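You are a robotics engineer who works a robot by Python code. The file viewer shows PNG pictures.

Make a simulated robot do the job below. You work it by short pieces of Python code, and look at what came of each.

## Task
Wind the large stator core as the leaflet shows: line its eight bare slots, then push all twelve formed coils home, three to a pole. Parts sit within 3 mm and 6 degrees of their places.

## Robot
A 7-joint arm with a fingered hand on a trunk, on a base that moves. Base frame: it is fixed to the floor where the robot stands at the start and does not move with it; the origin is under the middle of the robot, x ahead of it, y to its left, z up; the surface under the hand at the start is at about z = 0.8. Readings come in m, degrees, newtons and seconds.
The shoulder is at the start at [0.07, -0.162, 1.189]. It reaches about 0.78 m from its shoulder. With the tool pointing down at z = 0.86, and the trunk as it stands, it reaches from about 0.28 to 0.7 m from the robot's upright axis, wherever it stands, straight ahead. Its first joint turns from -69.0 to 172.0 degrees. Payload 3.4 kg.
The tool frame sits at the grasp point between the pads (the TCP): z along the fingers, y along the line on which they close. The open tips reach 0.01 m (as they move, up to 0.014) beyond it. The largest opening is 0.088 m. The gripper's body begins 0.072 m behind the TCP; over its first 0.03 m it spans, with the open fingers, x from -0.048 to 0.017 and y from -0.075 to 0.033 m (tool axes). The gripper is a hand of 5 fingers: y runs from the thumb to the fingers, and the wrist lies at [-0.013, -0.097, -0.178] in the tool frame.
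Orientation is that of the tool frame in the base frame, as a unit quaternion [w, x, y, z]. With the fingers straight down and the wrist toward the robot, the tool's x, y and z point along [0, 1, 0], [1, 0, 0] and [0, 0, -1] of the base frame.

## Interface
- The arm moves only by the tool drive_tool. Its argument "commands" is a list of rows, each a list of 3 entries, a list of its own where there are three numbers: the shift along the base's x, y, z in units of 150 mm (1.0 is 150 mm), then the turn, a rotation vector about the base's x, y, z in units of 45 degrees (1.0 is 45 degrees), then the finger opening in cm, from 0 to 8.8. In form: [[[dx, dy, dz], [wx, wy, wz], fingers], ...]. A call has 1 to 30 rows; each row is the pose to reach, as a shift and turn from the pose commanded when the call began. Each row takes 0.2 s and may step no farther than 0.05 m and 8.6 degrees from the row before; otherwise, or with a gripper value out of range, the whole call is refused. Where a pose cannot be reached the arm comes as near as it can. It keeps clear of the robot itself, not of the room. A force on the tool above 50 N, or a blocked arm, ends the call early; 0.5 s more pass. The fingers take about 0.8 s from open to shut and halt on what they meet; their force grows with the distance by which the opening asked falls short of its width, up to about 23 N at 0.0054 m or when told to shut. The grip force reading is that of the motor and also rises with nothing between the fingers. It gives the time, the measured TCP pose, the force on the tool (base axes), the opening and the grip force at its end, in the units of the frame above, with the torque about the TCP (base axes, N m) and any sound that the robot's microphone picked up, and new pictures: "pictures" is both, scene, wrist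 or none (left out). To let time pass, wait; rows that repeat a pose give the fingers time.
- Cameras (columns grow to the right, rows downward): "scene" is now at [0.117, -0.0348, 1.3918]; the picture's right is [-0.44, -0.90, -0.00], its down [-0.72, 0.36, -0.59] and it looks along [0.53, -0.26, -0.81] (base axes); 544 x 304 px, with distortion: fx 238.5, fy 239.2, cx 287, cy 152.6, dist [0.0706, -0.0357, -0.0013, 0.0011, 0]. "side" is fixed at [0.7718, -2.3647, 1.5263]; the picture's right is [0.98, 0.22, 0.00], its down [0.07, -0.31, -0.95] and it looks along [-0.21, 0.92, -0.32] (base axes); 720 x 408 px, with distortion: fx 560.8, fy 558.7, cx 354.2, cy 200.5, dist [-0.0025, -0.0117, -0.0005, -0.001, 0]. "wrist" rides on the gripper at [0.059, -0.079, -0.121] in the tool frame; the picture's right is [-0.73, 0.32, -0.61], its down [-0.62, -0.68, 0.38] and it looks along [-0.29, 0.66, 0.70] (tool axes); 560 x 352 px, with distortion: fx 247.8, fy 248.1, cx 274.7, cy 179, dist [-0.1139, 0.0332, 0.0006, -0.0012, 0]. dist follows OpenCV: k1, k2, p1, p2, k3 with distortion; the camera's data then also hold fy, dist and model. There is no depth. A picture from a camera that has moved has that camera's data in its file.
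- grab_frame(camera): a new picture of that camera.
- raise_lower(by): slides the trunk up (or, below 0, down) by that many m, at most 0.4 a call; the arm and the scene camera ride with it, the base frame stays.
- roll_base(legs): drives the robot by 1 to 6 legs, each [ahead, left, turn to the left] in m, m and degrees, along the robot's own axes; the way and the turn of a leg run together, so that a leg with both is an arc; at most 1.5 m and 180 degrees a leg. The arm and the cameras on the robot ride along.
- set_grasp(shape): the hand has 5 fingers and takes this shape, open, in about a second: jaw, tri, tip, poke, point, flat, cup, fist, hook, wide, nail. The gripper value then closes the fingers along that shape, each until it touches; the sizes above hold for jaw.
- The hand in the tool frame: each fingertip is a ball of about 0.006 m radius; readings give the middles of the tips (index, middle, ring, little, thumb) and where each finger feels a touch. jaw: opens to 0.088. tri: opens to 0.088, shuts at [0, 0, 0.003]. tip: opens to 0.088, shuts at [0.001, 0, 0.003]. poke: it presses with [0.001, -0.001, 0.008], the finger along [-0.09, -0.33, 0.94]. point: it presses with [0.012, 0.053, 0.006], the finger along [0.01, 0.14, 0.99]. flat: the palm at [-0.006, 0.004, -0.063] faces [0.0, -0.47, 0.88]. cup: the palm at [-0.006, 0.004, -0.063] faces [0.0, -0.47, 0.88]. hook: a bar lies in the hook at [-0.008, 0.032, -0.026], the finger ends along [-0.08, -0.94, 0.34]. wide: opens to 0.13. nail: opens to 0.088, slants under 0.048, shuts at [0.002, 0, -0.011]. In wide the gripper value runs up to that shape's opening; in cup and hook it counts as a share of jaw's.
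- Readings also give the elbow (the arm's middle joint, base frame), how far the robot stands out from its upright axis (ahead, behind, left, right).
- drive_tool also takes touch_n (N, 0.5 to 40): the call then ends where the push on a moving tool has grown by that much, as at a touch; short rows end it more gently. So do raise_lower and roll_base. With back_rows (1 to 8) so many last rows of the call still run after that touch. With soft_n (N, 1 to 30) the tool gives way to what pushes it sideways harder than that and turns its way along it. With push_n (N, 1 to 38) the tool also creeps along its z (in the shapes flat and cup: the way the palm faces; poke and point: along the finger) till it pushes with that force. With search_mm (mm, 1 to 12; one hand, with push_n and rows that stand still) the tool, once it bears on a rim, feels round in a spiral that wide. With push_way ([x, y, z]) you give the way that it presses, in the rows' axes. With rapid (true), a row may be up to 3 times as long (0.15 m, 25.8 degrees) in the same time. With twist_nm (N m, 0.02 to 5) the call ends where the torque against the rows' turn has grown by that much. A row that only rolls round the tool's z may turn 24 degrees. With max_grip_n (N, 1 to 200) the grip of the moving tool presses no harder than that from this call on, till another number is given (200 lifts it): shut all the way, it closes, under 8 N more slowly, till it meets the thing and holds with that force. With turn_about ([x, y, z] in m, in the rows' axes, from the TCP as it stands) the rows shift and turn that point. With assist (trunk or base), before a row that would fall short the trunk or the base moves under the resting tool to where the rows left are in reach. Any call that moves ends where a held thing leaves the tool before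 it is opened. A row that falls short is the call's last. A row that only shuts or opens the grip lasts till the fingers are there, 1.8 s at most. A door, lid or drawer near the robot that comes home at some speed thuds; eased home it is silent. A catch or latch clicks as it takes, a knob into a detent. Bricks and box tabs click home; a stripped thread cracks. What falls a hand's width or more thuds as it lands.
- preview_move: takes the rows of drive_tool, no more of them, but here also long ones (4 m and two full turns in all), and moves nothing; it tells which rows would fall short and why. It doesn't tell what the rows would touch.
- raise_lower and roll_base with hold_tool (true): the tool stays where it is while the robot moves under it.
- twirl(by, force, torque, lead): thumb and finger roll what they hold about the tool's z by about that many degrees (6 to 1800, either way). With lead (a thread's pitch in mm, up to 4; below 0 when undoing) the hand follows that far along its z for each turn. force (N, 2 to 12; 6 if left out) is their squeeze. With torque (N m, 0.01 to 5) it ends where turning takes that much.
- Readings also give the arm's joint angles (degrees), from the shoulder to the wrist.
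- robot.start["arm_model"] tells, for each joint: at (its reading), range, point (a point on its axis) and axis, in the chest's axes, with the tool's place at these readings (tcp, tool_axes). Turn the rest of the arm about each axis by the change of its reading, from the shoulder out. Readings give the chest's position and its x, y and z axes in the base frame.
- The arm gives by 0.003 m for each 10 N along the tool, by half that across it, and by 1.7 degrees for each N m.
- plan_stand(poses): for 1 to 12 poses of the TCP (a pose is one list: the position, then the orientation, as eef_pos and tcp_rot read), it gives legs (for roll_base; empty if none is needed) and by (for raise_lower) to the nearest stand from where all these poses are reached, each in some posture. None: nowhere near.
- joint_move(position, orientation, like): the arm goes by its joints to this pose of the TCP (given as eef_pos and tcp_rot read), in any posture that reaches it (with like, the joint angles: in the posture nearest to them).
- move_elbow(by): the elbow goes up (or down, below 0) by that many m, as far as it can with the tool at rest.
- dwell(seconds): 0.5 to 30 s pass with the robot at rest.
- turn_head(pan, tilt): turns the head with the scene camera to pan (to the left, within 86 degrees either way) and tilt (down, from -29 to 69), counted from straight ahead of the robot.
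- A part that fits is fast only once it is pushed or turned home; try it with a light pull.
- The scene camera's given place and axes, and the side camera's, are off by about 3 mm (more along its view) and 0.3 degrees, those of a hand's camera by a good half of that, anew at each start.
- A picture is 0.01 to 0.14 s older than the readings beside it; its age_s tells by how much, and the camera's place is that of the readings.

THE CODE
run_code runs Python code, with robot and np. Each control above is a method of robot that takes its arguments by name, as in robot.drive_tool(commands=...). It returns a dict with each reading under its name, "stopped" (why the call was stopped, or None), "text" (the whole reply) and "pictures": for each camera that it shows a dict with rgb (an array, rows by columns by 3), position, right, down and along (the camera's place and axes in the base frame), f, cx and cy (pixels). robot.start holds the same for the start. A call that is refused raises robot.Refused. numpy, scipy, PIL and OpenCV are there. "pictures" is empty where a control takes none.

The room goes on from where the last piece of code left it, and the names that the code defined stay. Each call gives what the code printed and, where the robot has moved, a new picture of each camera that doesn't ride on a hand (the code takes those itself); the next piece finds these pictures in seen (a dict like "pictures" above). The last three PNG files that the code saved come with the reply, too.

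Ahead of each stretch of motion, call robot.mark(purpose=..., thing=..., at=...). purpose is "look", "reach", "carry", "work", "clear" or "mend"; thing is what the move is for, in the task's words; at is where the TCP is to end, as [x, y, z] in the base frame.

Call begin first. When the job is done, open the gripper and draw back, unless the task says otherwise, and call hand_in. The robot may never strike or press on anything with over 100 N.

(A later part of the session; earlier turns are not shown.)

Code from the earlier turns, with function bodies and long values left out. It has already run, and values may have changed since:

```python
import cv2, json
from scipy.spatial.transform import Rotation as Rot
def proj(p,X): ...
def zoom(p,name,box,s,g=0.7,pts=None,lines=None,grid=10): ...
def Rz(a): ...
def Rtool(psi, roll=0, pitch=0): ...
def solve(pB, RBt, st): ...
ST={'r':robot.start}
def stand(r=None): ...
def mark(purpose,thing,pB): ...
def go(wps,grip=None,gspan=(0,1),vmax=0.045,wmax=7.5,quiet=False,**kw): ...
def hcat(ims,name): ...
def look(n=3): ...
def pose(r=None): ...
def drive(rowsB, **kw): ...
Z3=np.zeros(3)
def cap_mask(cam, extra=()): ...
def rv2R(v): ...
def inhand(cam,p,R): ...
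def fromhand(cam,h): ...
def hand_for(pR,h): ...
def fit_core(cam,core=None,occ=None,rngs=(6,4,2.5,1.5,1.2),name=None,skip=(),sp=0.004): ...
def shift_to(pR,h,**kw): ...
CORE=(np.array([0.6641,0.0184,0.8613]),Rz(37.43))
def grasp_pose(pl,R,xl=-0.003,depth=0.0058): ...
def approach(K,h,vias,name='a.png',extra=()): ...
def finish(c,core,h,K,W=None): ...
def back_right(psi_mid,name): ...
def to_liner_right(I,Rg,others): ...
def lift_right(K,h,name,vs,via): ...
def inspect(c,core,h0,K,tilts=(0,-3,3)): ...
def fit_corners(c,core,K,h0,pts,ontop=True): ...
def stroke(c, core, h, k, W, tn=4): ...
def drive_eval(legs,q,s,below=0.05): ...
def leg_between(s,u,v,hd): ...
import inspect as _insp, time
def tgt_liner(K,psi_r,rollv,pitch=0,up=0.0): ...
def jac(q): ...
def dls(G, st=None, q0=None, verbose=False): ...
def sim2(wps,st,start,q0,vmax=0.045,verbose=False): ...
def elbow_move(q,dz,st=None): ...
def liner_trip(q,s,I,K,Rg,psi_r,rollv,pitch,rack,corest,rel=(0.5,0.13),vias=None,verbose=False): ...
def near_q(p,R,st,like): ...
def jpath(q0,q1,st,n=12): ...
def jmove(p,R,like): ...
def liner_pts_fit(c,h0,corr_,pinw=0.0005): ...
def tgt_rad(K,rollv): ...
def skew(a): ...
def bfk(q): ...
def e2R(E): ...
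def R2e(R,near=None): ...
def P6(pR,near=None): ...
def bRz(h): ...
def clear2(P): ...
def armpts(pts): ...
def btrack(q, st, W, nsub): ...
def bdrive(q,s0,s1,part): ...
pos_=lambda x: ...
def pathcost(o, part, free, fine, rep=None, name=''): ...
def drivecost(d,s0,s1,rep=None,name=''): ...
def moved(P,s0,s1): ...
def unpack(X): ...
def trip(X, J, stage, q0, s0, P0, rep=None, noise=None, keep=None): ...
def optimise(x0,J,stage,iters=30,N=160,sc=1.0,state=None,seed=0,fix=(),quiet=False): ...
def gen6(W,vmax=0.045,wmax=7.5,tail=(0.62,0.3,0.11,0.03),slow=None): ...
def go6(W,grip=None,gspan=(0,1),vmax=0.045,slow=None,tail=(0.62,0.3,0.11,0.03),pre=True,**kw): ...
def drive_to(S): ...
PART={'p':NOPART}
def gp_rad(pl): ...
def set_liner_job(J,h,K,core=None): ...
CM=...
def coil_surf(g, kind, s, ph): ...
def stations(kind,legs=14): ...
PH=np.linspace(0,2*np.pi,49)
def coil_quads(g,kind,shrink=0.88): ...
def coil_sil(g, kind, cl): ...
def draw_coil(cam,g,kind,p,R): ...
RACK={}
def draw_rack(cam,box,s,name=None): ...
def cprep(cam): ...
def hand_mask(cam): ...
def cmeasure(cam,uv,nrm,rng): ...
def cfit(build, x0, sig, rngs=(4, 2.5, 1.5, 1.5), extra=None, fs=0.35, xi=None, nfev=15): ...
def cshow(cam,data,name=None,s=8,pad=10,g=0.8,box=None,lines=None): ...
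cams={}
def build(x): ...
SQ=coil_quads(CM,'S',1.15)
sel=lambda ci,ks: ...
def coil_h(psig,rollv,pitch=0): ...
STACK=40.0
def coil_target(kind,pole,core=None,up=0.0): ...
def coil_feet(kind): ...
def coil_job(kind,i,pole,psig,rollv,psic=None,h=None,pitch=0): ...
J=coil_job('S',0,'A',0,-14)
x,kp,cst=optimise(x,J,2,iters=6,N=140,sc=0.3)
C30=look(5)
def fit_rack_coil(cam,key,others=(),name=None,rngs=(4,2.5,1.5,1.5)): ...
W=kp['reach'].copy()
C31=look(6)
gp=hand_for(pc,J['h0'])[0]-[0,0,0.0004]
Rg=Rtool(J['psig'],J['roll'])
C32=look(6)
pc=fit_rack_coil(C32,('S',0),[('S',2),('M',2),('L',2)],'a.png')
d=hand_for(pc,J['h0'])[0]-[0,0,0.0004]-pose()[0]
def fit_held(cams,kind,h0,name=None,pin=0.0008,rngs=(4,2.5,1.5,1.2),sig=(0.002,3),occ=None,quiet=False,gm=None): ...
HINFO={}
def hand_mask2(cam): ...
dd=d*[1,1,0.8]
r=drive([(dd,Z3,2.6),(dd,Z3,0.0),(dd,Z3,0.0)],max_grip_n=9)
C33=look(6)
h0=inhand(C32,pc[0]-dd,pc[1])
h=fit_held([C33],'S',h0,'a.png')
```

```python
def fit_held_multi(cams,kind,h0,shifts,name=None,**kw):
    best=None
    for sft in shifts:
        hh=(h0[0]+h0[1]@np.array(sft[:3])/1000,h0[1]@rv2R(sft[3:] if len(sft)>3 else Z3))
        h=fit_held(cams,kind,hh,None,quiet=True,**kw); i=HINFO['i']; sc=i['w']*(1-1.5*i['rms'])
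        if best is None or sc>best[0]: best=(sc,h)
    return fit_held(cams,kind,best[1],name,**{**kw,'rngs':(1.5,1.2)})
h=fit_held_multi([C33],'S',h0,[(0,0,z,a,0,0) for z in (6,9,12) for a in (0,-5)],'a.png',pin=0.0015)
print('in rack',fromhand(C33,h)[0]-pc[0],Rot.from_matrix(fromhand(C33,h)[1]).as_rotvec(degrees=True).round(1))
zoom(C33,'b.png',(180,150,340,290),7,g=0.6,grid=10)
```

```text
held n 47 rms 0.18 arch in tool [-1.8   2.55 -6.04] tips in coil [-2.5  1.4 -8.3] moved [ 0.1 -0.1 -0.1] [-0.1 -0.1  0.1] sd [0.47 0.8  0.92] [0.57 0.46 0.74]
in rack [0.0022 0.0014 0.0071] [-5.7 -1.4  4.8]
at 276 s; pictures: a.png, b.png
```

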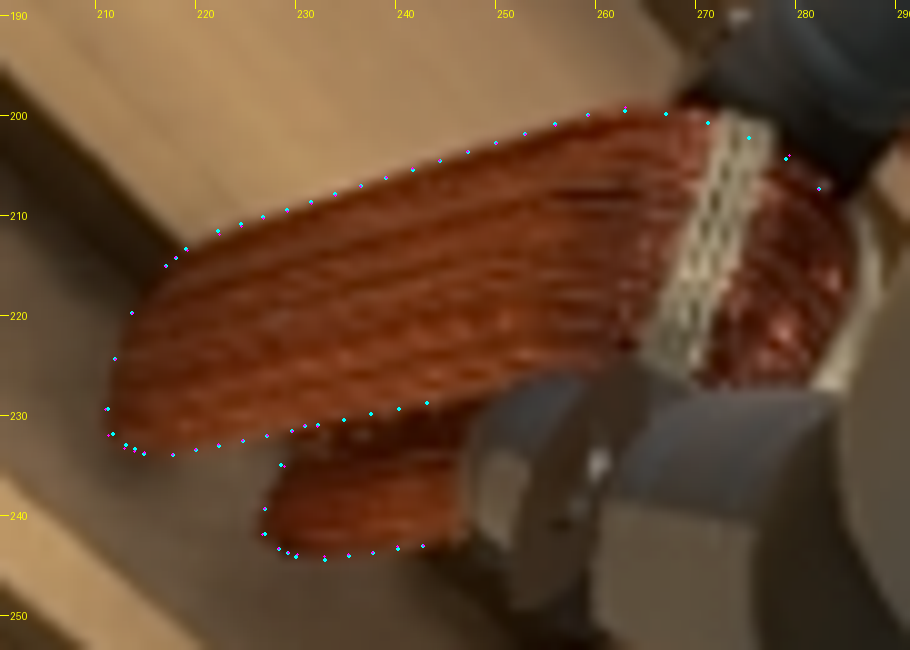

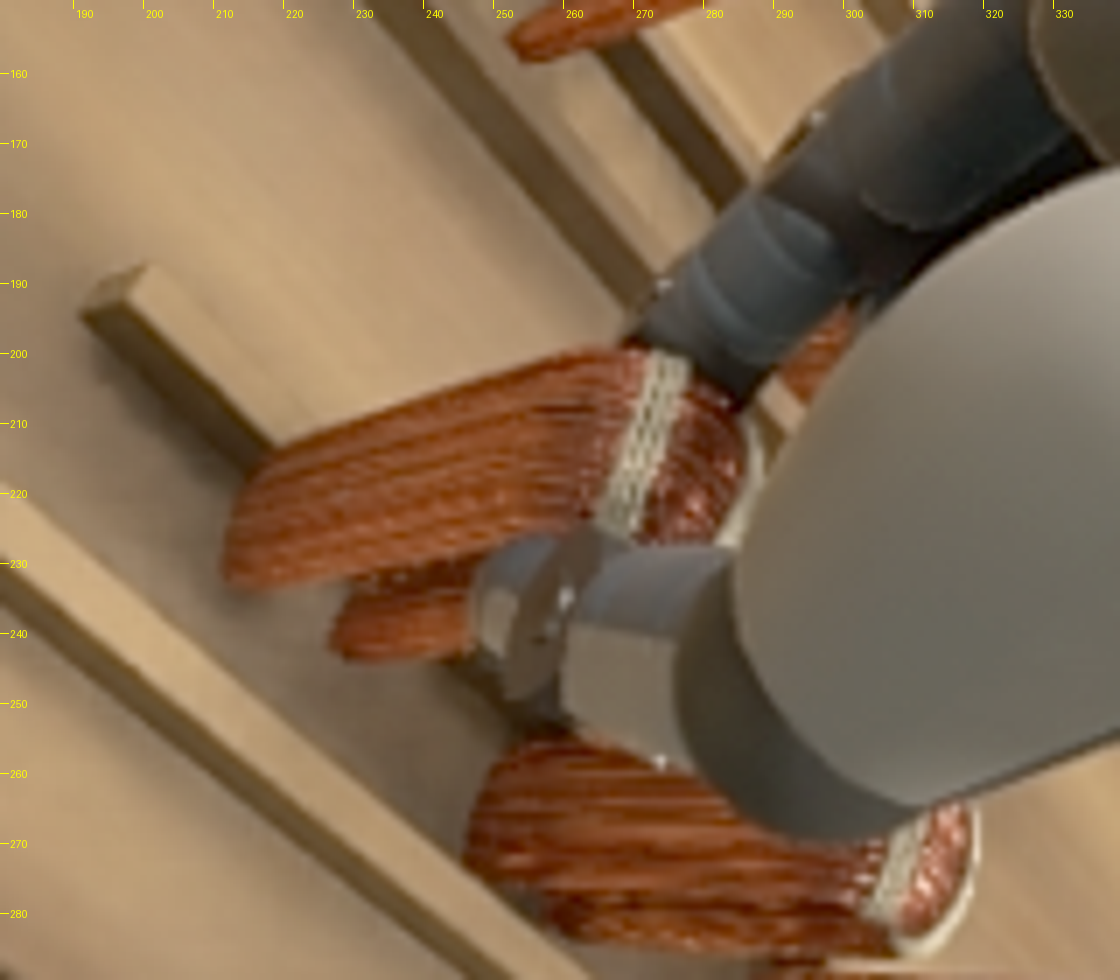

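```python
def rejob(J,h,core=None):
    F=coil_feet(J['kind']); pp=np.vstack([F,F*[1,1,0.1]]); J['part']=pp@h[1].T+h[0]; PART['p']=J['part']
    J['Tp']=P6(hand_for(coil_target(J['kind'],J['pole'],core,0.055),h),J['psic']); J['Tq']=P6(hand_for(coil_target(J['kind'],J['pole'],core,0.005),h),J['psic'])
rejob(J,h); x,kp,cst=optimise(x,J,3,iters=6,N=140,sc=0.3)
mark('carry','small coil 1',J['Tp'][:3])
r=go6(kp['lift'],vmax=0.04,slow=[(0,0.7,0.018)])
C34=look(6); print(r['fingertips'])
h=fit_held_multi([C34],'S',h,[(0,0,z,a,0,0) for z in (0,3) for a in (0,-5,5)],'a.png',pin=0.0015)
zoom(C34,'b.png',(180,150,340,290),7,g=0.6,grid=10)
```

```text
cost 31.8
lift      rows 5 m 13 fine 0 rate 13 ac 0.160 hc 0.083/0.106 err 0.0008 q [60, 132, -78, 131, 80, -48, 43]
drive     to [-0.04   0.15  39.841  1.209] clr 0.041 umax -0.035 tin 0.127
approach  rows 9 m 14 fine 27 rate 15 ac 0.077 hc 0.034/0.016 err 0.0010 q [55, 66, -68, 52, 84, -38, -11]
{'V1': [0.58, -0.012, 0.966, 18.239, -12.319, 10.494], 'C1': [0.454, -0.265, 1.011, 13.621, -11.423, 15.647], 'S1': [-0.101, -0.63, 24.828], 'C2': [0.388, -0.327, 1.023, -8.057, -0.04, 11.061], 'S2': [-0.04, 0.15, 39.841], 'V2': [0.546, -0.014, 1.0, 18.545, 1.19, 6.494]}
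model {'n': 10, 'm': 12, 'step': 9, 'ac': np.float64(0.157), 'hc': np.float64(0.079), 'err': np.float64(0.0), 'q': [61, 132, -79, 131, 79, -49, 42]}
preview: every row is in reach
t 278.1 stop None | p [ 0.2923 -0.958   1.0238] psi -7.8 z [-0.188  0.023 -0.982] | F [-0.8 -0.1 -0.3] | w 0.008 gf 8.8 | q [60, 132, -78, 132, 79, -48, 43] | st [-0.098 -0.632 25.13   1.21 ]
    {'touch': [[0.0017, 0.0098, -0.0097], None, None, None, [0.0007, -0.0067, -0.0064]]}
[[0.0025, 0.0052, 0.0016], [-0.007, -0.002, -0.0485], [-0.0213, -0.0045, -0.055], [-0.0308, -0.0045, -0.0589], [0.0008, -0.007, 0.0006]]
held n 46 rms 0.21 arch in tool [-0.84  2.09 -8.16] tips in coil [-3.9  1.8 -9.1] moved [ 0.3 -0.6 -0.6] [-0.2 -0.3 -0.1] sd [0.49 0.87 1.02] [0.52 0.46 0.83]
at 278 s; pictures: scene, side, a.png, b.png
```

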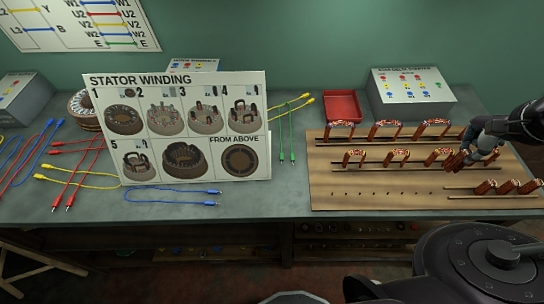

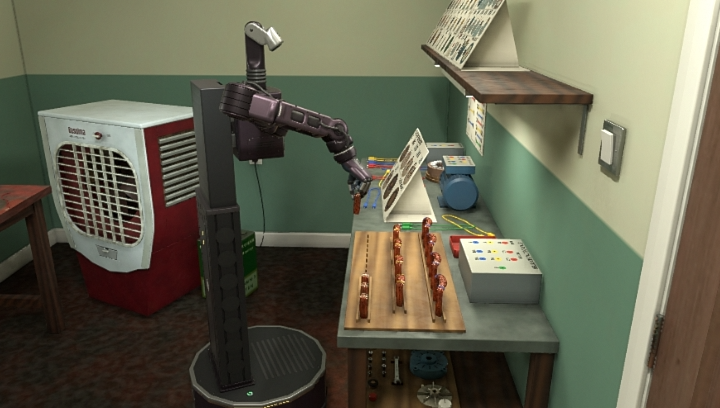

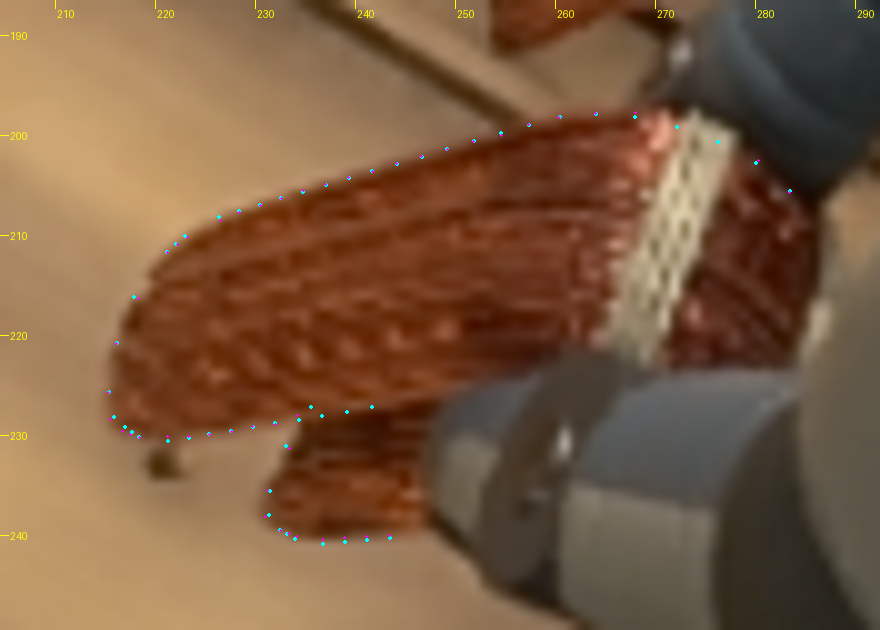

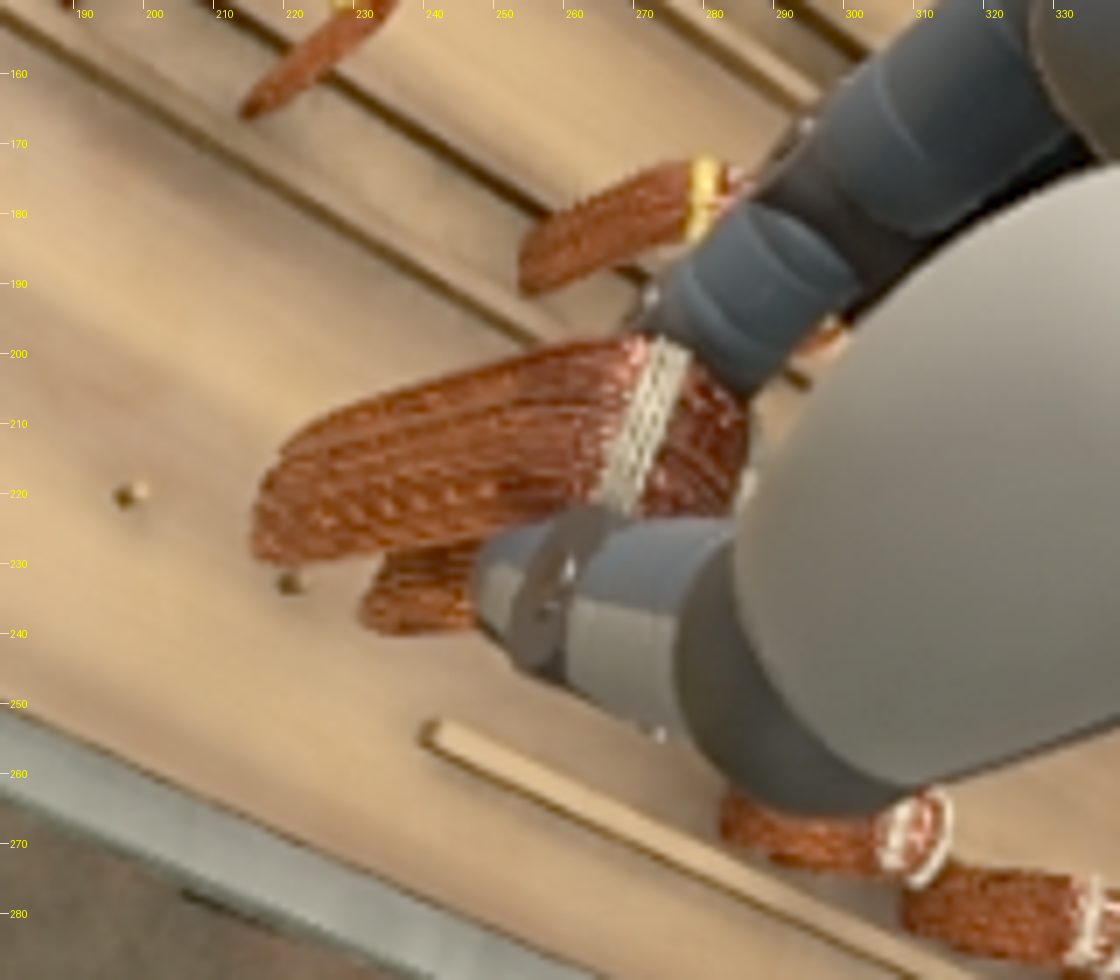

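```python
print('coil in world',Rot.from_matrix(Rz(8)@fromhand(C34,h)[1]).as_rotvec(degrees=True).round(1),'down axis in tool',(-h[1][:,2]).round(3),'out',h[1][:,0].round(3))
exec(_insp.getsource(coil_surf).replace("tp=np.clip(u-3,0,1);","tp=np.clip(u-3,0,1)**g.get('pw',1.0);"))
PE=np.radians([0,12,28,50,77,103,130,152,168,180,192,208,230,257,283,310,332,348])
def coil_sil(g,kind,cl):
    s=stations(kind); S_,P_=np.meshgrid(s,PH,indexing='ij')
    def nrm(S_,P_):
        X=coil_surf(g,kind,S_,P_); ds=coil_surf(g,kind,S_+1e-3,P_)-coil_surf(g,kind,S_-1e-3,P_); dp=coil_surf(g,kind,S_,P_+1e-2)-coil_surf(g,kind,S_,P_-1e-2)
        N=np.cross(dp,ds); N/=np.linalg.norm(N,axis=-1,keepdims=True); ctr=(X+coil_surf(g,kind,S_,P_+np.pi))/2
        return X,N*np.sign(np.sum(N*(X-ctr),-1,keepdims=True)),dp
    X,N,_=nrm(S_,P_); f=np.sum(N*(cl-X),-1); i,j=np.where(f[:,:-1]*f[:,1:]<0); k=np.abs(s[i])<3; i,j=i[k],j[k]
    ss=s[i]; pp=PH[j]+(PH[1]-PH[0])*f[i,j]/(f[i,j]-f[i,j+1]); X,N,_=nrm(ss,pp); T=np.cross(N,cl-X); T/=np.linalg.norm(T,axis=1,keepdims=True)
    u=np.r_[2.997,np.linspace(3.003,3.997,14)]; out=[(ss,pp,T,N)]
    for sg in (1,-1):
        S_,P_=np.meshgrid(sg*u,PE,indexing='ij'); X,N,dp=nrm(S_,P_); f=np.sum(N*(cl-X),-1); a=np.where(f[0]>0.03*np.linalg.norm(cl))[0]
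        i=np.array([np.argmax(f[:,j]<=0) if (f[:,j]<=0).any() else len(u)-1 for j in a],int); smooth=(f[i,a]<=0)&(i>1)
        Te=np.where(smooth[:,None],np.cross(N[i,a],cl-X[i,a]),dp[i,a]); Te/=np.linalg.norm(Te,axis=1,keepdims=True)
        out.append((sg*u[i],PE[a],Te,np.where(smooth[:,None],N[i,a],N[0,a]*0.3+[0,0,-1.])))
    return [np.concatenate([o[k] for o in out]) for k in range(4)]
for c_ in (C31,C32,C30): c_['mask']=hand_mask(c_)
GK2=['a','b','ne','tl','ta','tb','pw','at','bt','LS','rzS','LM','rwM','rzM','bias']; GS2=[0.3,0.3,0.3,3,0.2,0.25,0.7,0.5,0.4,1.5,2,0.7,1.5,1.5,0.08]; CM.setdefault('pw',1.5); g1=dict(CM); n2=len(GK2)
cl2=[C31,C32,cams['C26'],cams['C25'],cams['C20'],cams['C22'],C30]
vw2=[(0,('S',0)),(0,('S',2)),(0,('M',1)),(0,('M',2)),(1,('S',0)),(1,('S',2)),(1,('M',2)),(2,('S',0)),(2,('S',1)),(2,('M',1)),(3,('S',1)),(3,('M',1)),(4,('S',0)),(4,('M',1)),(4,('M',2)),(5,('S',0)),(5,('M',2)),(6,('M',0)),(6,('M',1))]
k2=[('S',0),('S',1),('S',2),('M',0),('M',1),('M',2)]
h33=fit_held_multi([C33],'S',h0,[(0,0,9,-5,0,0)],None,pin=None); h34=h
def build2(x):
    gm=dict(g1); gm.update({k:g1[k]+x[i] for i,k in enumerate(GK2)}); gm['pw']=max(gm['pw'],0.6); out=[]; o=n2+18
    for ci,key in vw2:
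        j=n2+3*k2.index(key); p=np.array([RACK[key][0]+x[j],RACK[key][1]+x[j+1],0.81+gm['L'+key[0]]/1000]); cam=cl2[ci]; Rc=rv2R(x[o+6*ci+3:o+6*ci+6])
        p=cam['position']+Rc@(p-cam['position'])+x[o+6*ci:o+6*ci+3]
        out.append((cam,gm,key[0],p,Rc@Rz(x[j+2]),SQ+RACK['S',key[1]-1] if key[0]=='S' and key[1]>0 else None))
    o+=6*len(cl2)
    for i,(c_,h_) in enumerate(((C33,h33),(C34,h34))): out.append((c_,gm,'S',*fromhand(c_,(h_[0]+x[o+6*i:o+6*i+3],rv2R(x[o+6*i+3:o+6*i+6])@h_[1])),None))
    return out
sig2=GS2+[0.0005,0.0005,1.0]*6+([0.0009]*3+[0.15]*3)*len(cl2)+([0.002]*3+[3]*3)*2
t0=time.time(); x2,info2=cfit(build2,np.zeros(len(sig2)),sig2,(2.5,1.5,1.5,1.2),nfev=5); print(time.time()-t0,info2['n'],info2['rms'])
print({k:(float(round(g1[k]+x2[i],2)),float(round(info2['sd'][i],2))) for i,k in enumerate(GK2)}); print(x2[n2:n2+18].reshape(-1,3)*[1000,1000,1]); print(x2[n2+18:].reshape(-1,6)*[1000,1000,1000,1,1,1])
hcat([cshow(C32,info2['data'][4:5],None,s=8),cshow(C34,info2['data'][-1:],None,s=8)],'a.png'); cshow(C31,info2['data'][2:4],'b.png')
```

```text
coil in world [6.3 4.4 4.5] down axis in tool [0.109 0.11  0.988] out [ 0.079  0.99  -0.118]
held n 46 rms 0.20 arch in tool [-2.27  3.44 -5.28] tips in coil [-3.2  2.  -7.6] moved [-0.3  0.6  0.7] [0.1 0.3 0.3] sd [0.5  0.87 0.99] [0.63 0.5  0.79]
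27.734476327896118 1372 0.2060815850321159
{'a': (8.69, 0.09), 'b': (3.81, 0.07), 'ne': (2.11, 0.07), 'tl': (6.39, 1.81), 'ta': (0.88, 0.02), 'tb': (0.75, 0.04), 'pw': (1.34, 0.56), 'at': (9.27, 0.13), 'bt': (3.13, 0.15), 'LS': (54.76, 0.37), 'rzS': (7.7, 0.84), 'LM': (65.34, 0.25), 'rwM': (12.68, 0.68), 'rzM': (12.41, 0.46), 'bias': (0.01, 0.06)}
[[ 0.1206 -0.255   0.8352]
 [-0.0863 -0.1612  1.2382]
 [-0.0393  0.489   1.4599]
 [ 0.1469 -0.0054 -0.4049]
 [ 0.3718  0.1521 -0.1096]
 [ 0.4154 -0.1557  0.3717]]
[[ 0.0158  0.4706 -0.075   0.0623 -0.0895 -0.0663]
 [ 0.3223 -0.3599 -0.2313 -0.0513  0.0193  0.0755]
 [ 0.7568 -0.1777  0.0604  0.0448 -0.015  -0.0629]
 [ 1.0971  0.5959 -1.4929 -0.0019  0.0304 -0.0155]
 [ 0.6289 -0.535  -0.0732 -0.0783 -0.0717  0.0853]
 [ 0.2769  0.4778 -1.1283  0.0555 -0.0233  0.0749]
 [-0.0874 -0.2641 -0.4186 -0.0045  0.0464 -0.0126]
 [ 0.3637 -0.3165  0.1416 -0.3433 -0.2589 -0.6431]
 [-0.0372  0.3159  0.5298  0.0811 -0.0165 -0.5524]]
at 278 s; pictures: a.png, b.png
```

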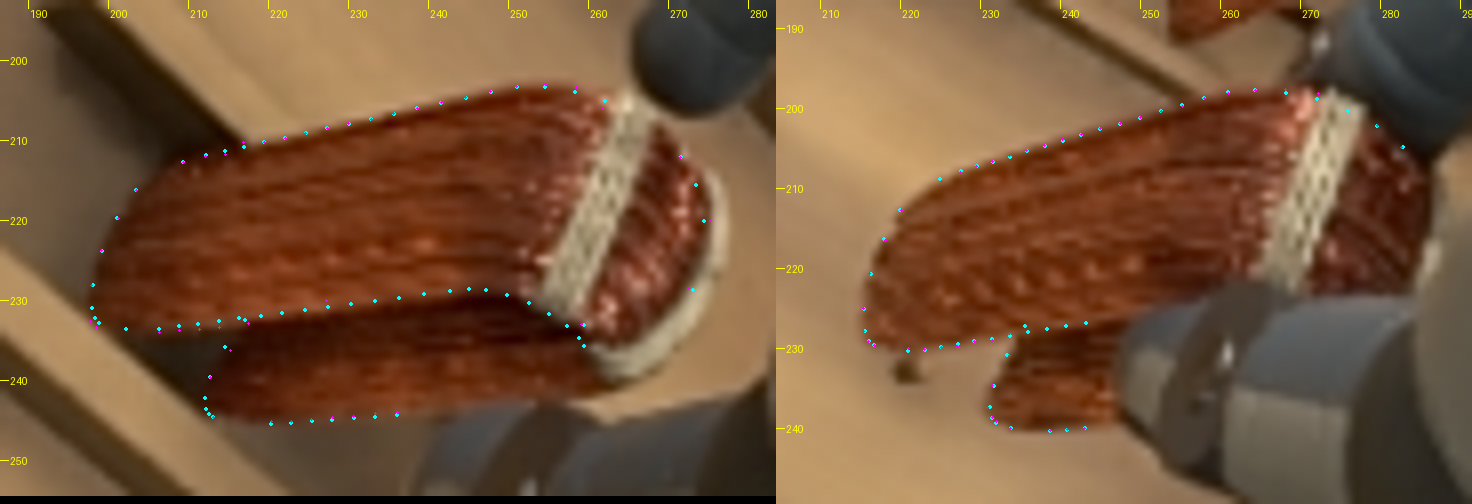

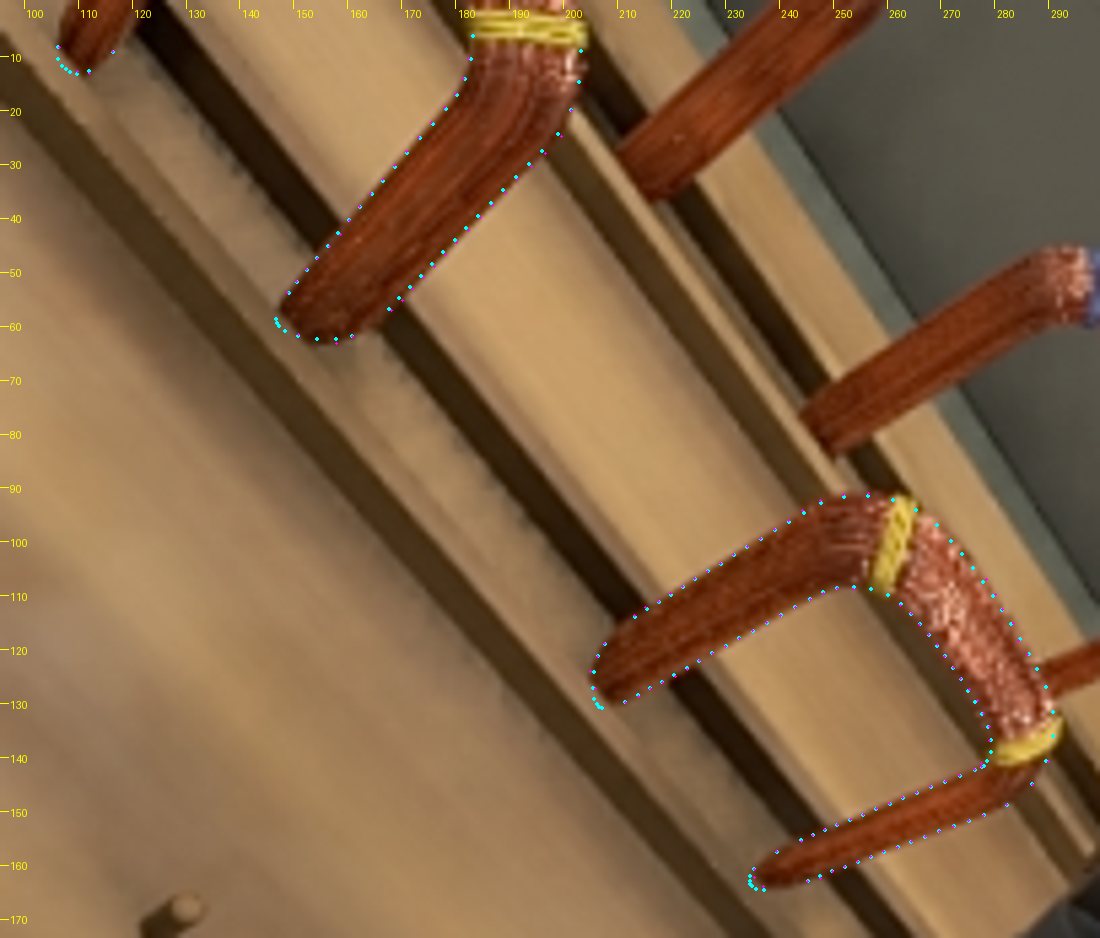

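```python
CM.update(a=8.8,at=8.85,b=3.8,bt=3.7,ne=2.07,tl=6.0,ta=0.85,tb=0.75,pw=1.3,LS=55.0,LM=65.0,LL=75.0,rwS=8.3,rzS=8.3,rwM=12.4,rzM=12.3,rwL=14.5,rzL=14.3,bias=0.02)
for k_ in RACK: RACK[k_][2]=0.81+CM['L'+k_[0]]/1000
def fit_held(cams,kind,h0,name=None,pin=0.0009,rngs=(4,2.5,1.5,1.2),sig=(0.002,3),occ=None,quiet=False,gm=None):
    gm=gm or CM
    for c in cams: c['mask']=hand_mask2(c)
    mid=np.mean([np.array(c['r']['fingertips'])[[0,4]].mean(0) for c in cams],0)
    tc=[np.mean([t[0],t[4]],0) for t in (c['r'].get('touch') for c in cams) if t and t[0] is not None and t[4] is not None]; tc=np.mean(tc,0) if tc else None
    H=lambda x:(h0[0]+x[:3],rv2R(x[3:])@h0[1])
    def build(x): return [(c,gm,kind,*fromhand(c,H(x)),occ) for c in cams]
    def ex(x):
        hh=H(x); o=[]
        if pin and tc is not None: o.append((hh[1].T@(tc-hh[0]))[0]/pin)
        if pin and kind=='S': o.append((hh[1].T@(mid-hh[0]))[1]/pin)
        return o
    x,info=cfit(build,np.zeros(6),[sig[0]]*3+[sig[1]]*3,rngs,extra=ex); h=H(x)
    if not quiet: print('held n',info['n'],'rms %.2f'%info['rms'],'arch',(h[0]*1000).round(1),'down',(-h[1][:,2]).round(3),'out',h[1][:,0].round(3),'| tips',(h[1].T@(mid-h[0])*1000).round(1),'touch',None if tc is None else (h[1].T@(tc-h[0])*1000).round(1),'| moved',(x[:3]*1000).round(1),(h0[1].T@x[3:]).round(1),'sd %.2f'%(np.linalg.norm(info['sd'][:3])*1000))
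    if name: cshow(cams[-1],info['data'][-1:],name,s=10)
    HINFO['i']=info
    return h
fit_held([C34],'S',h,pin=None); h=fit_held([C34],'S',h)
rejob(J,h); x,kp,cst=optimise(x,J,4,iters=6,N=140,sc=0.25)
r=drive_to(unpack(x)['S2'])
C35=look(6); print(r['fingertips']); h=fit_held([C35],'S',h,'a.png')
rejob(J,h); x,kp,cst=optimise(x,J,5,iters=8,N=140,sc=0.4)
```

```text
held n 43 rms 0.17 arch [-1.2  2.8 -7.5] down [0.116 0.102 0.988] out [ 0.086  0.99  -0.112] | tips [-4.3  2.3 -8.5] touch [-0.9  2.6  0.4] | moved [-0.4  0.7  0.6] [0.4 0.4 0.4] sd 1.49
held n 43 rms 0.20 arch [-0.6  1.6 -8.8] down [0.109 0.112 0.988] out [ 0.075  0.99  -0.121] | tips [-3.5  1.4 -9.7] touch [ 0.   1.7 -0.9] | moved [ 0.3 -0.5 -0.6] [-0.  -0.2 -0.2] sd 1.12
cost 29.6
drive     to [-0.037  0.153 39.424  1.21 ] clr 0.043 umax -0.033 tin 0.130
approach  rows 9 m 14 fine 19 rate 18 ac 0.065 hc 0.032/0.009 err 0.0015 q [58, 62, -67, 44, 87, -44, -17]
{'V1': [0.58, -0.012, 0.966, 18.239, -12.319, 10.494], 'C1': [0.454, -0.265, 1.011, 13.621, -11.423, 15.647], 'S1': [-0.101, -0.63, 24.828], 'C2': [0.388, -0.327, 1.023, -8.057, -0.04, 11.061], 'S2': [-0.037, 0.153, 39.424], 'V2': [0.52, -0.022, 1.0, 14.094, 2.608, 7.972]}
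drive clr 0.043 umax -0.033 tin 0.130
t 282.8 stop None | p [ 0.4036 -0.049   1.0248] psi 6.2 z [-0.19  -0.024 -0.982] | F [-0.4  0.3 -0.6] | w 0.0077 gf 8.6 | q [60, 132, -78, 132, 79, -48, 43] | st [-0.051  0.172 39.315  1.21 ]
    {'touch': [[0.0025, 0.0115, -0.0105], None, None, None, [0.0021, -0.0058, -0.0057]]}
landed off [-0.014  0.019 -0.109]
[[0.0023, 0.0057, 0.0028], [-0.007, -0.002, -0.0485], [-0.0213, -0.0045, -0.055], [-0.0308, -0.0045, -0.0589], [0.0007, -0.0068, 0.002]]
held n 44 rms 0.20 arch [-0.6  2.3 -8.7] down [0.093 0.117 0.989] out [ 0.037  0.992 -0.121] | tips [ -4.1   1.2 -10.8] touch [ 0.6  2.8 -0.9] | moved [-0.   0.7  0.1] [-0.9 -0.2 -2.2] sd 1.18
cost 80.5
approach  rows 9 m -1 fine -1 rate 19 ac 0.054 hc 0.030/0.008 err 0.0015 q [62, 55, -65, 24, 97, -48, -38]
{'V1': [0.58, -0.012, 0.966, 18.239, -12.319, 10.494], 'C1': [0.454, -0.265, 1.011, 13.621, -11.423, 15.647], 'S1': [-0.101, -0.63, 24.828], 'C2': [0.388, -0.327, 1.023, -8.057, -0.04, 11.061], 'S2': [-0.037, 0.153, 39.424], 'V2': [0.51, -0.033, 0.982, 17.276, 4.689, 15.054]}
at 283 s; pictures: scene, side, a.png
```

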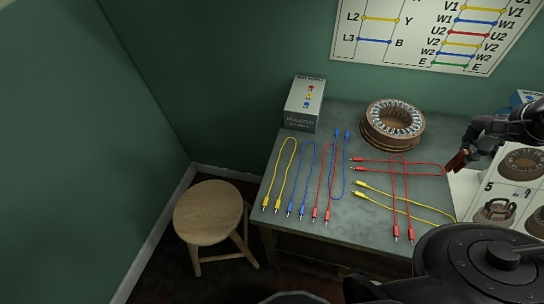

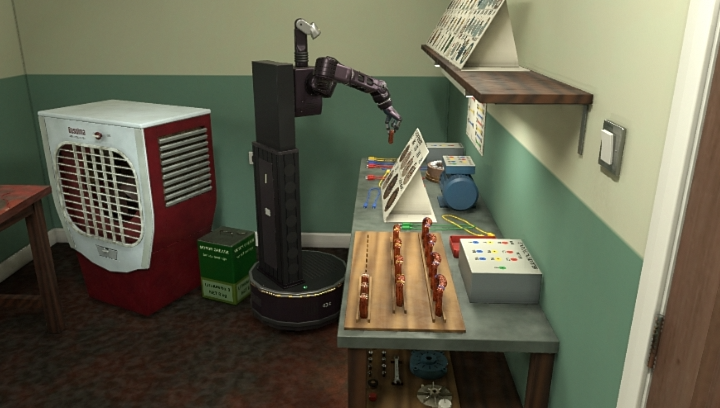

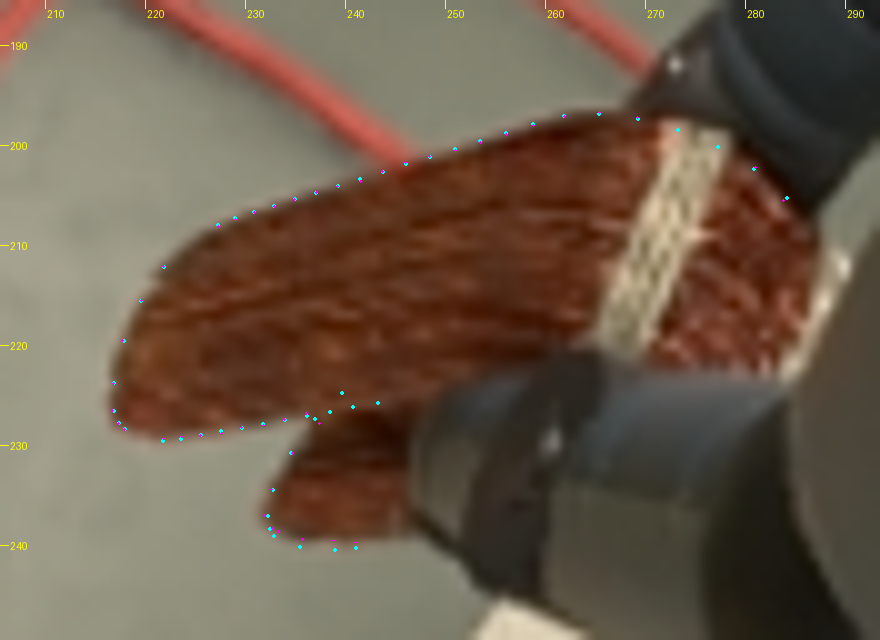

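```python
s=stand()
for zc in (s[3],1.18):
    out=[]
    for up in (0.055,0.04,0.025,0.015,0.005):
        hp=hand_for(coil_target('S','A',None,up),h); qs,m,cl,el=solve(*hp,(s[0],s[1],s[2],zc)); out.append((up,int(qs[0,3]) if len(qs) else None))
    print(zc,out)
print(R2e(hp[1]),hp[0])
```

```text
1.2097 [(0.055, 37), (0.04, 34), (0.025, 31), (0.015, 27), (0.005, 23)]
1.18 [(0.055, 41), (0.04, 39), (0.025, 37), (0.015, 35), (0.005, 33)]
[35.3283 -5.3248  6.7579] [0.7123 0.0552 0.8729]
at 283 s; pictures: none, as the robot has not moved
```

```python
def relc(pR,kind,pole,core):
    p,R=coil_target(kind,pole,core); F=coil_feet(kind); E=((F@pR[1].T+pR[0]-p)@R-F)*1000; a=Rot.from_matrix(R.T@pR[1]).as_rotvec(degrees=True)
    print('feet (out,aside,over core top) mm',(E-[0,0,STACK]).round(1).tolist(),'rot',a.round(1)); return E,a
PLACED=[]
def placed_occ(core): return [coil_quads(CM,k,1.2)@coil_target(k,p,core)[1].T+coil_target(k,p,core)[0] for k,p in PLACED]
def csurvey(J,h,core=None,refit=True,name='a.png',**kw):
    c=look(5); c['mask']=hand_mask(c); kind=J['kind']; core=core or CORE
    if refit: h=fit_held([c],kind,h,None,occ=kw.pop('occ',None),**kw)
    c['mask']=hand_mask(c); p,R=fromhand(c,h)
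    core=fit_core(c,core,np.concatenate([coil_quads(CM,kind,1.35)@R.T+p]+placed_occ(core)))
    relc((p,R),kind,J['pole'],core)
    if name:
        pt,Rt=coil_target(kind,J['pole'],core,0.0433); ph=np.linspace(0,2*np.pi,25); L=[]
        for sg in (1,-1):
            e=coil_surf(CM,kind,np.full(25,4.*sg),ph)/1000; L+=[(proj(c,e@Rt.T+pt),(255,255,0)),(proj(c,e@R.T+p),(0,255,255))]
        uv=np.vstack([draw_coil(c,CM,kind,p,R)]+[l[0] for l in L]); lo=np.maximum(uv.min(0)-14,0).astype(int); hi=(uv.max(0)+10).astype(int)
        zoom(c,name,(*lo,*hi),min(10,1150/max(hi-lo)),g=0.7,lines=L,pts=draw_coil(c,CM,kind,p,R))
    return c,core,h
W=kp['approach'][:-1].copy(); W[1]=[0.53,-0.015,0.995,18,0,9]
r=go6(W)
c,core,h=csurvey(J,h); C36=c
zoom(c,'b.png',(0,0,560,352),2.2,g=0.8,grid=50)
```

```text
model {'n': 12, 'm': 15, 'step': 16, 'ac': np.float64(0.058), 'hc': np.float64(0.01), 'err': np.float64(0.0), 'q': [65, 62, -66, 37, 91, -53, -28]}
preview: every row is in reach
t 286.2 stop None | p [0.7145 0.055  0.9212] psi 34.9 z [-0.044 -0.143 -0.989] | F [ 0.4  0.1 -0.8] | w 0.0071 gf 9.4 | q [63, 62, -60, 38, 87, -54, -28] | st [-0.049  0.172 39.323  1.208]
    {'touch': [[0.0019, 0.0116, -0.0112], None, None, None, [0.0019, -0.0058, -0.0071]]}
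held n 44 rms 0.17 arch [-0.6  2.4 -9.9] down [0.084 0.154 0.984] out [ 0.051  0.986 -0.159] | tips [ -4.1   1.6 -11.3] touch [ 0.5  2.4 -1. ] | moved [ 0.   0.2 -1.2] [-0.6 -2.1  1. ] sd 1.19
core n 280 rms 0.15 [0.6645 0.0173 0.8611] yaw 37.44 [-0.0008  0.0011]
feet (out,aside,over core top) mm [[4.2, -0.8, 14.6], [4.5, -0.8, 14.7]] rot [-0.4 -2.1  1.2]
at 286 s; pictures: scene, side, a.png, b.png
```

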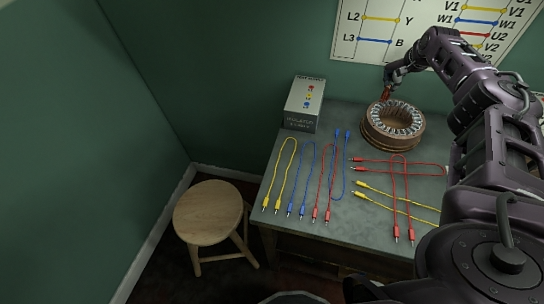

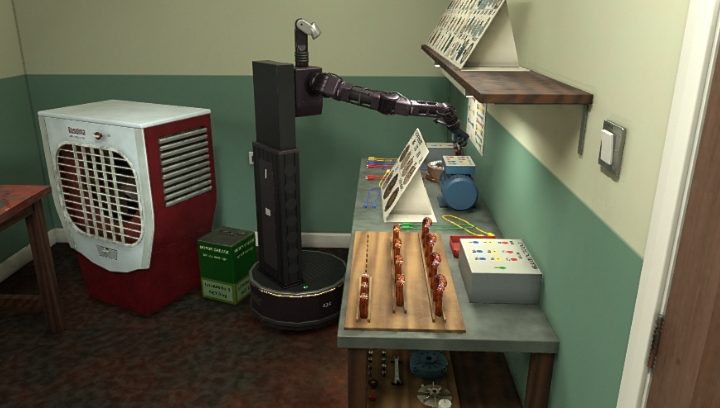

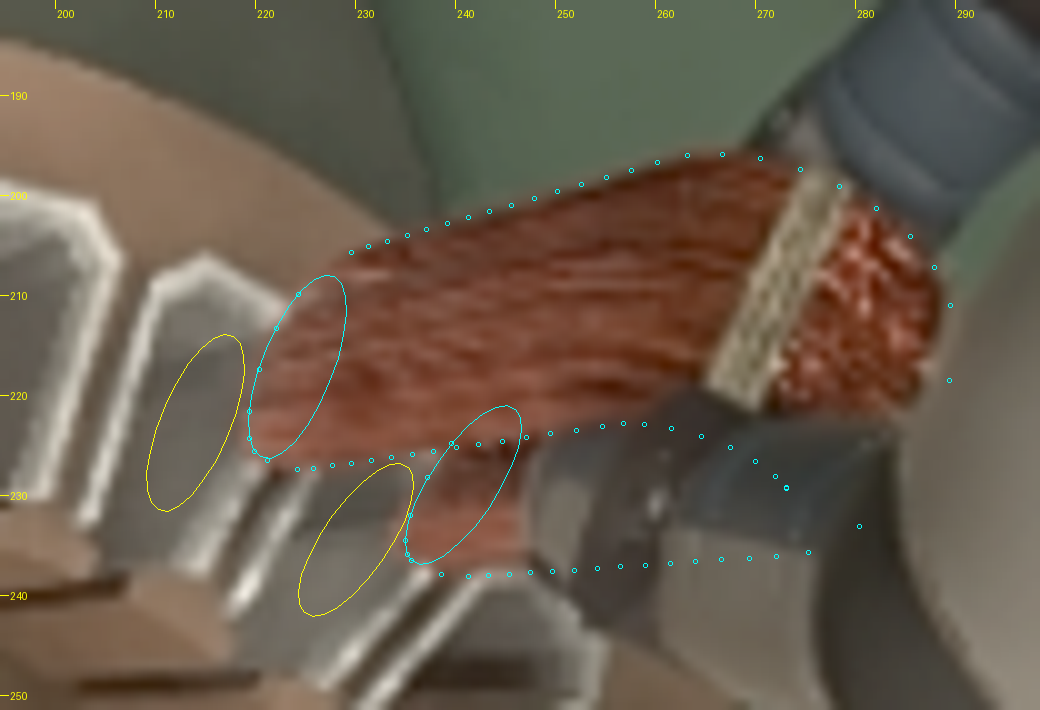

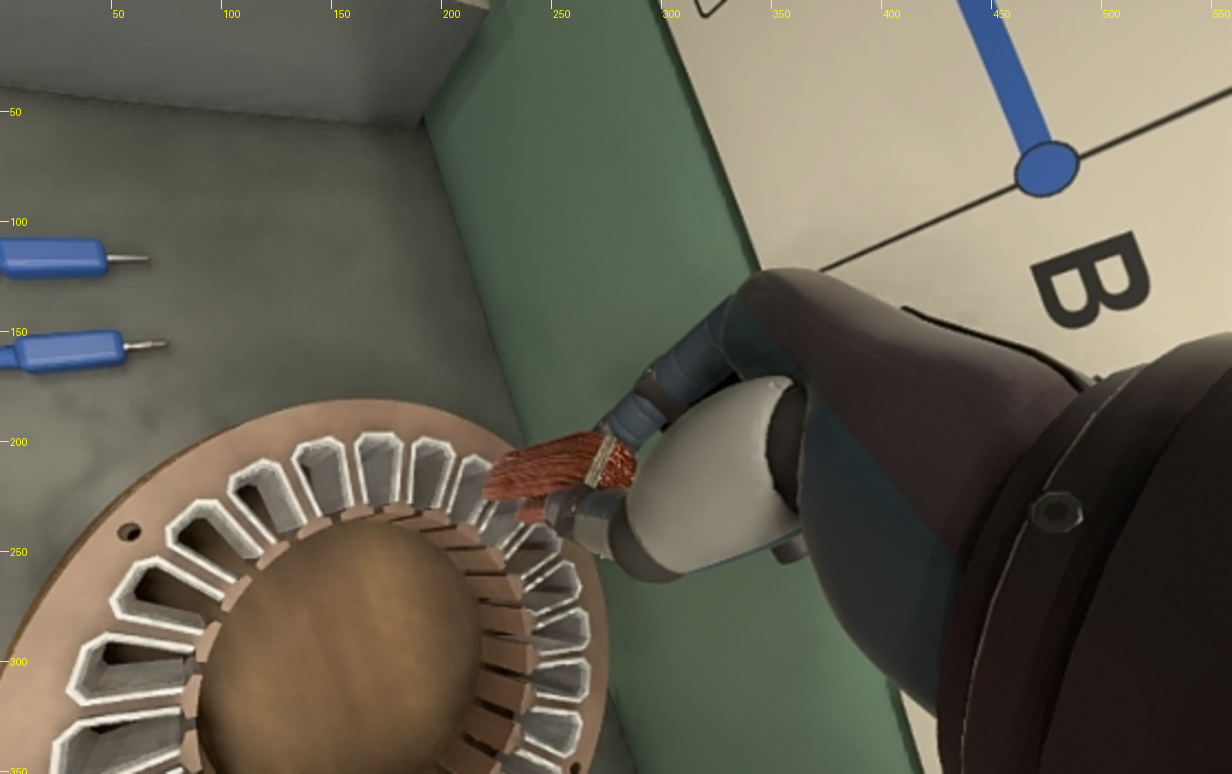

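```python
def foot_pose(J,core,o,b,z,lean=0.0,rot=(0,0)):
    # feet (out, aside) mm from their home line and z mm over the core top; lean<0: top inward
    p,R=coil_target(J['kind'],J['pole'],core); fm=coil_feet(J['kind']).mean(0); Rn=R@rv2R([rot[0],lean,rot[1]])
    return p+R@(fm+np.array([o,b,z+STACK])/1000)-Rn@fm,Rn
mark('work','small coil 1 into its two slots',J['Tq'][:3])
shift_to(foot_pose(J,core,-0.3,0,4.8,-2.0),h)
c,core,h=csurvey(J,h,core); C37=c
```

```text
t 287.5 stop None | p [0.7084 0.0522 0.9122] psi 33.6 z [-0.052 -0.138 -0.989] | F [-0.2  0.1  0. ] | w 0.0071 gf 8.9 | q [63, 64, -66, 41, 90, -51, -24] | st [-0.049  0.172 39.323  1.208]
    {'touch': [[0.0026, 0.0112, -0.0134], None, None, None, [0.0024, -0.0059, -0.0067]]}
held n 43 rms 0.22 arch [ -0.5   2.3 -10.3] down [0.088 0.154 0.984] out [ 0.059  0.985 -0.159] | tips [ -4.1   1.5 -11.8] touch [ 0.5  3.  -0.6] | moved [ 0.  -0.1 -0.4] [0.2 0.  0.4] sd 1.19
core n 269 rms 0.16 [0.6635 0.0167 0.8615] yaw 37.45 [-0.001  -0.0002]
feet (out,aside,over core top) mm [[-1.3, 1.1, 5.6], [-1.2, 1.1, 5.6]] rot [ 0.1 -1.9  0.3]
at 287 s; pictures: scene, side, a.png
```

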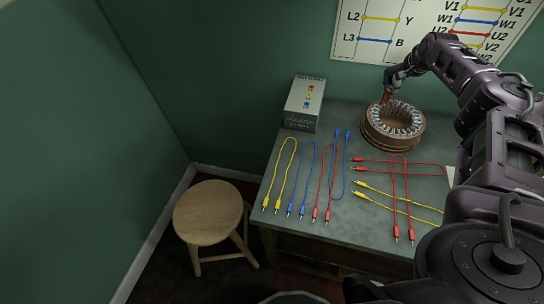

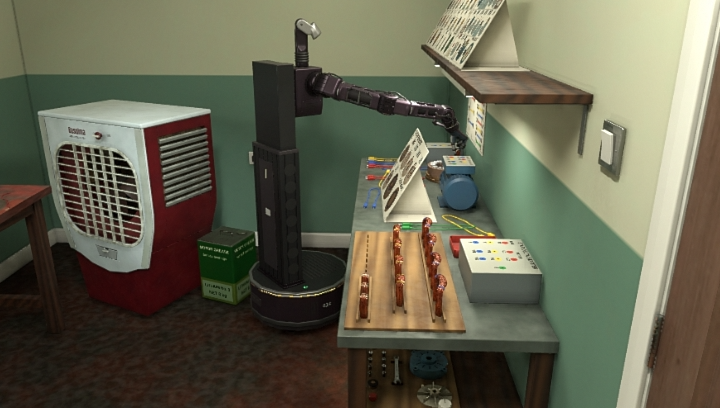

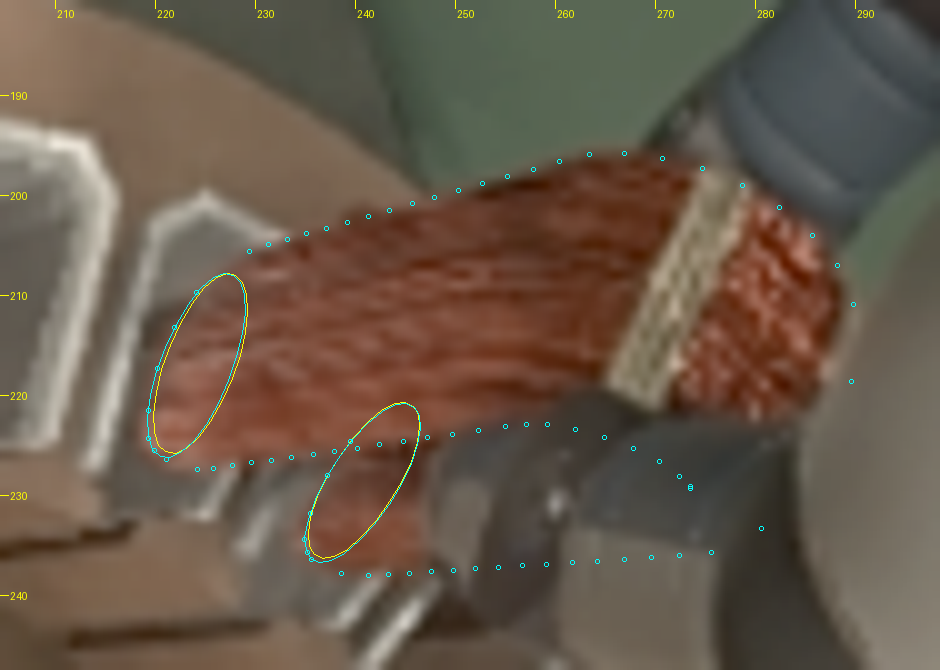

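```python
def cstroke(J,c,core,h,W,tn=4,grip=0.0,**kw):
    p0,R0=c['tcp']; Rk=coil_target(J['kind'],J['pole'],core)[1]; rows=[]; e0=Rot.from_matrix(Rk.T@fromhand(c,h)[1]).as_rotvec(degrees=True)
    for i,(o,b,z,t) in enumerate(W):
        f=0.3 if i==0 else 0; hp=hand_for(foot_pose(J,core,o,b,z,t,(e0[0]*f,e0[2]*f)),h); rows.append((hp[0]-p0,Rot.from_matrix(hp[1]@R0.T).as_rotvec(degrees=True),grip))
    return drive(rows,touch_n=tn,**kw)
r=cstroke(J,c,core,h,[(-0.3,0.2,4.0,-2),(0,0,2.0,-2),(0,0,-1.5,-2),(0,0,-6,-1.8),(0,0,-11,-1.5),(0,0,-16,-1.5),(0,0,-21,-1.3),(-0.1,0,-25,-1.2),(-0.1,0,-27,-1.2)],tn=3.5)
c,core,_=csurvey(J,h,core,refit=False); C38=c; print(r['fingertips'])
```

```text
t 289.8 stop None | p [0.7107 0.0542 0.8805] psi 33.2 z [-0.062 -0.147 -0.987] | F [-0.2  0.6 -0.9] | w 0.0057 gf 4.0 | q [61, 59, -64, 32, 92, -49, -30] | st [-0.049  0.172 39.315  1.208]
    {'touch': [[0.0024, 0.0116, -0.012], None, None, None, [0.002, -0.0064, -0.0068]]}
core n 233 rms 0.17 [0.6643 0.0186 0.8622] yaw 37.50 [-0.0027  0.0002]
feet (out,aside,over core top) mm [[-0.5, 0.1, -26.9], [-0.6, 0.1, -26.9]] rot [ 0.  -1.1 -0.1]
[[0.001, 0.0066, 0.0027], [-0.007, -0.002, -0.0485], [-0.0213, -0.0045, -0.055], [-0.0308, -0.0045, -0.0589], [0.0016, -0.0061, 0.0019]]
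at 290 s; pictures: scene, side, a.png
```

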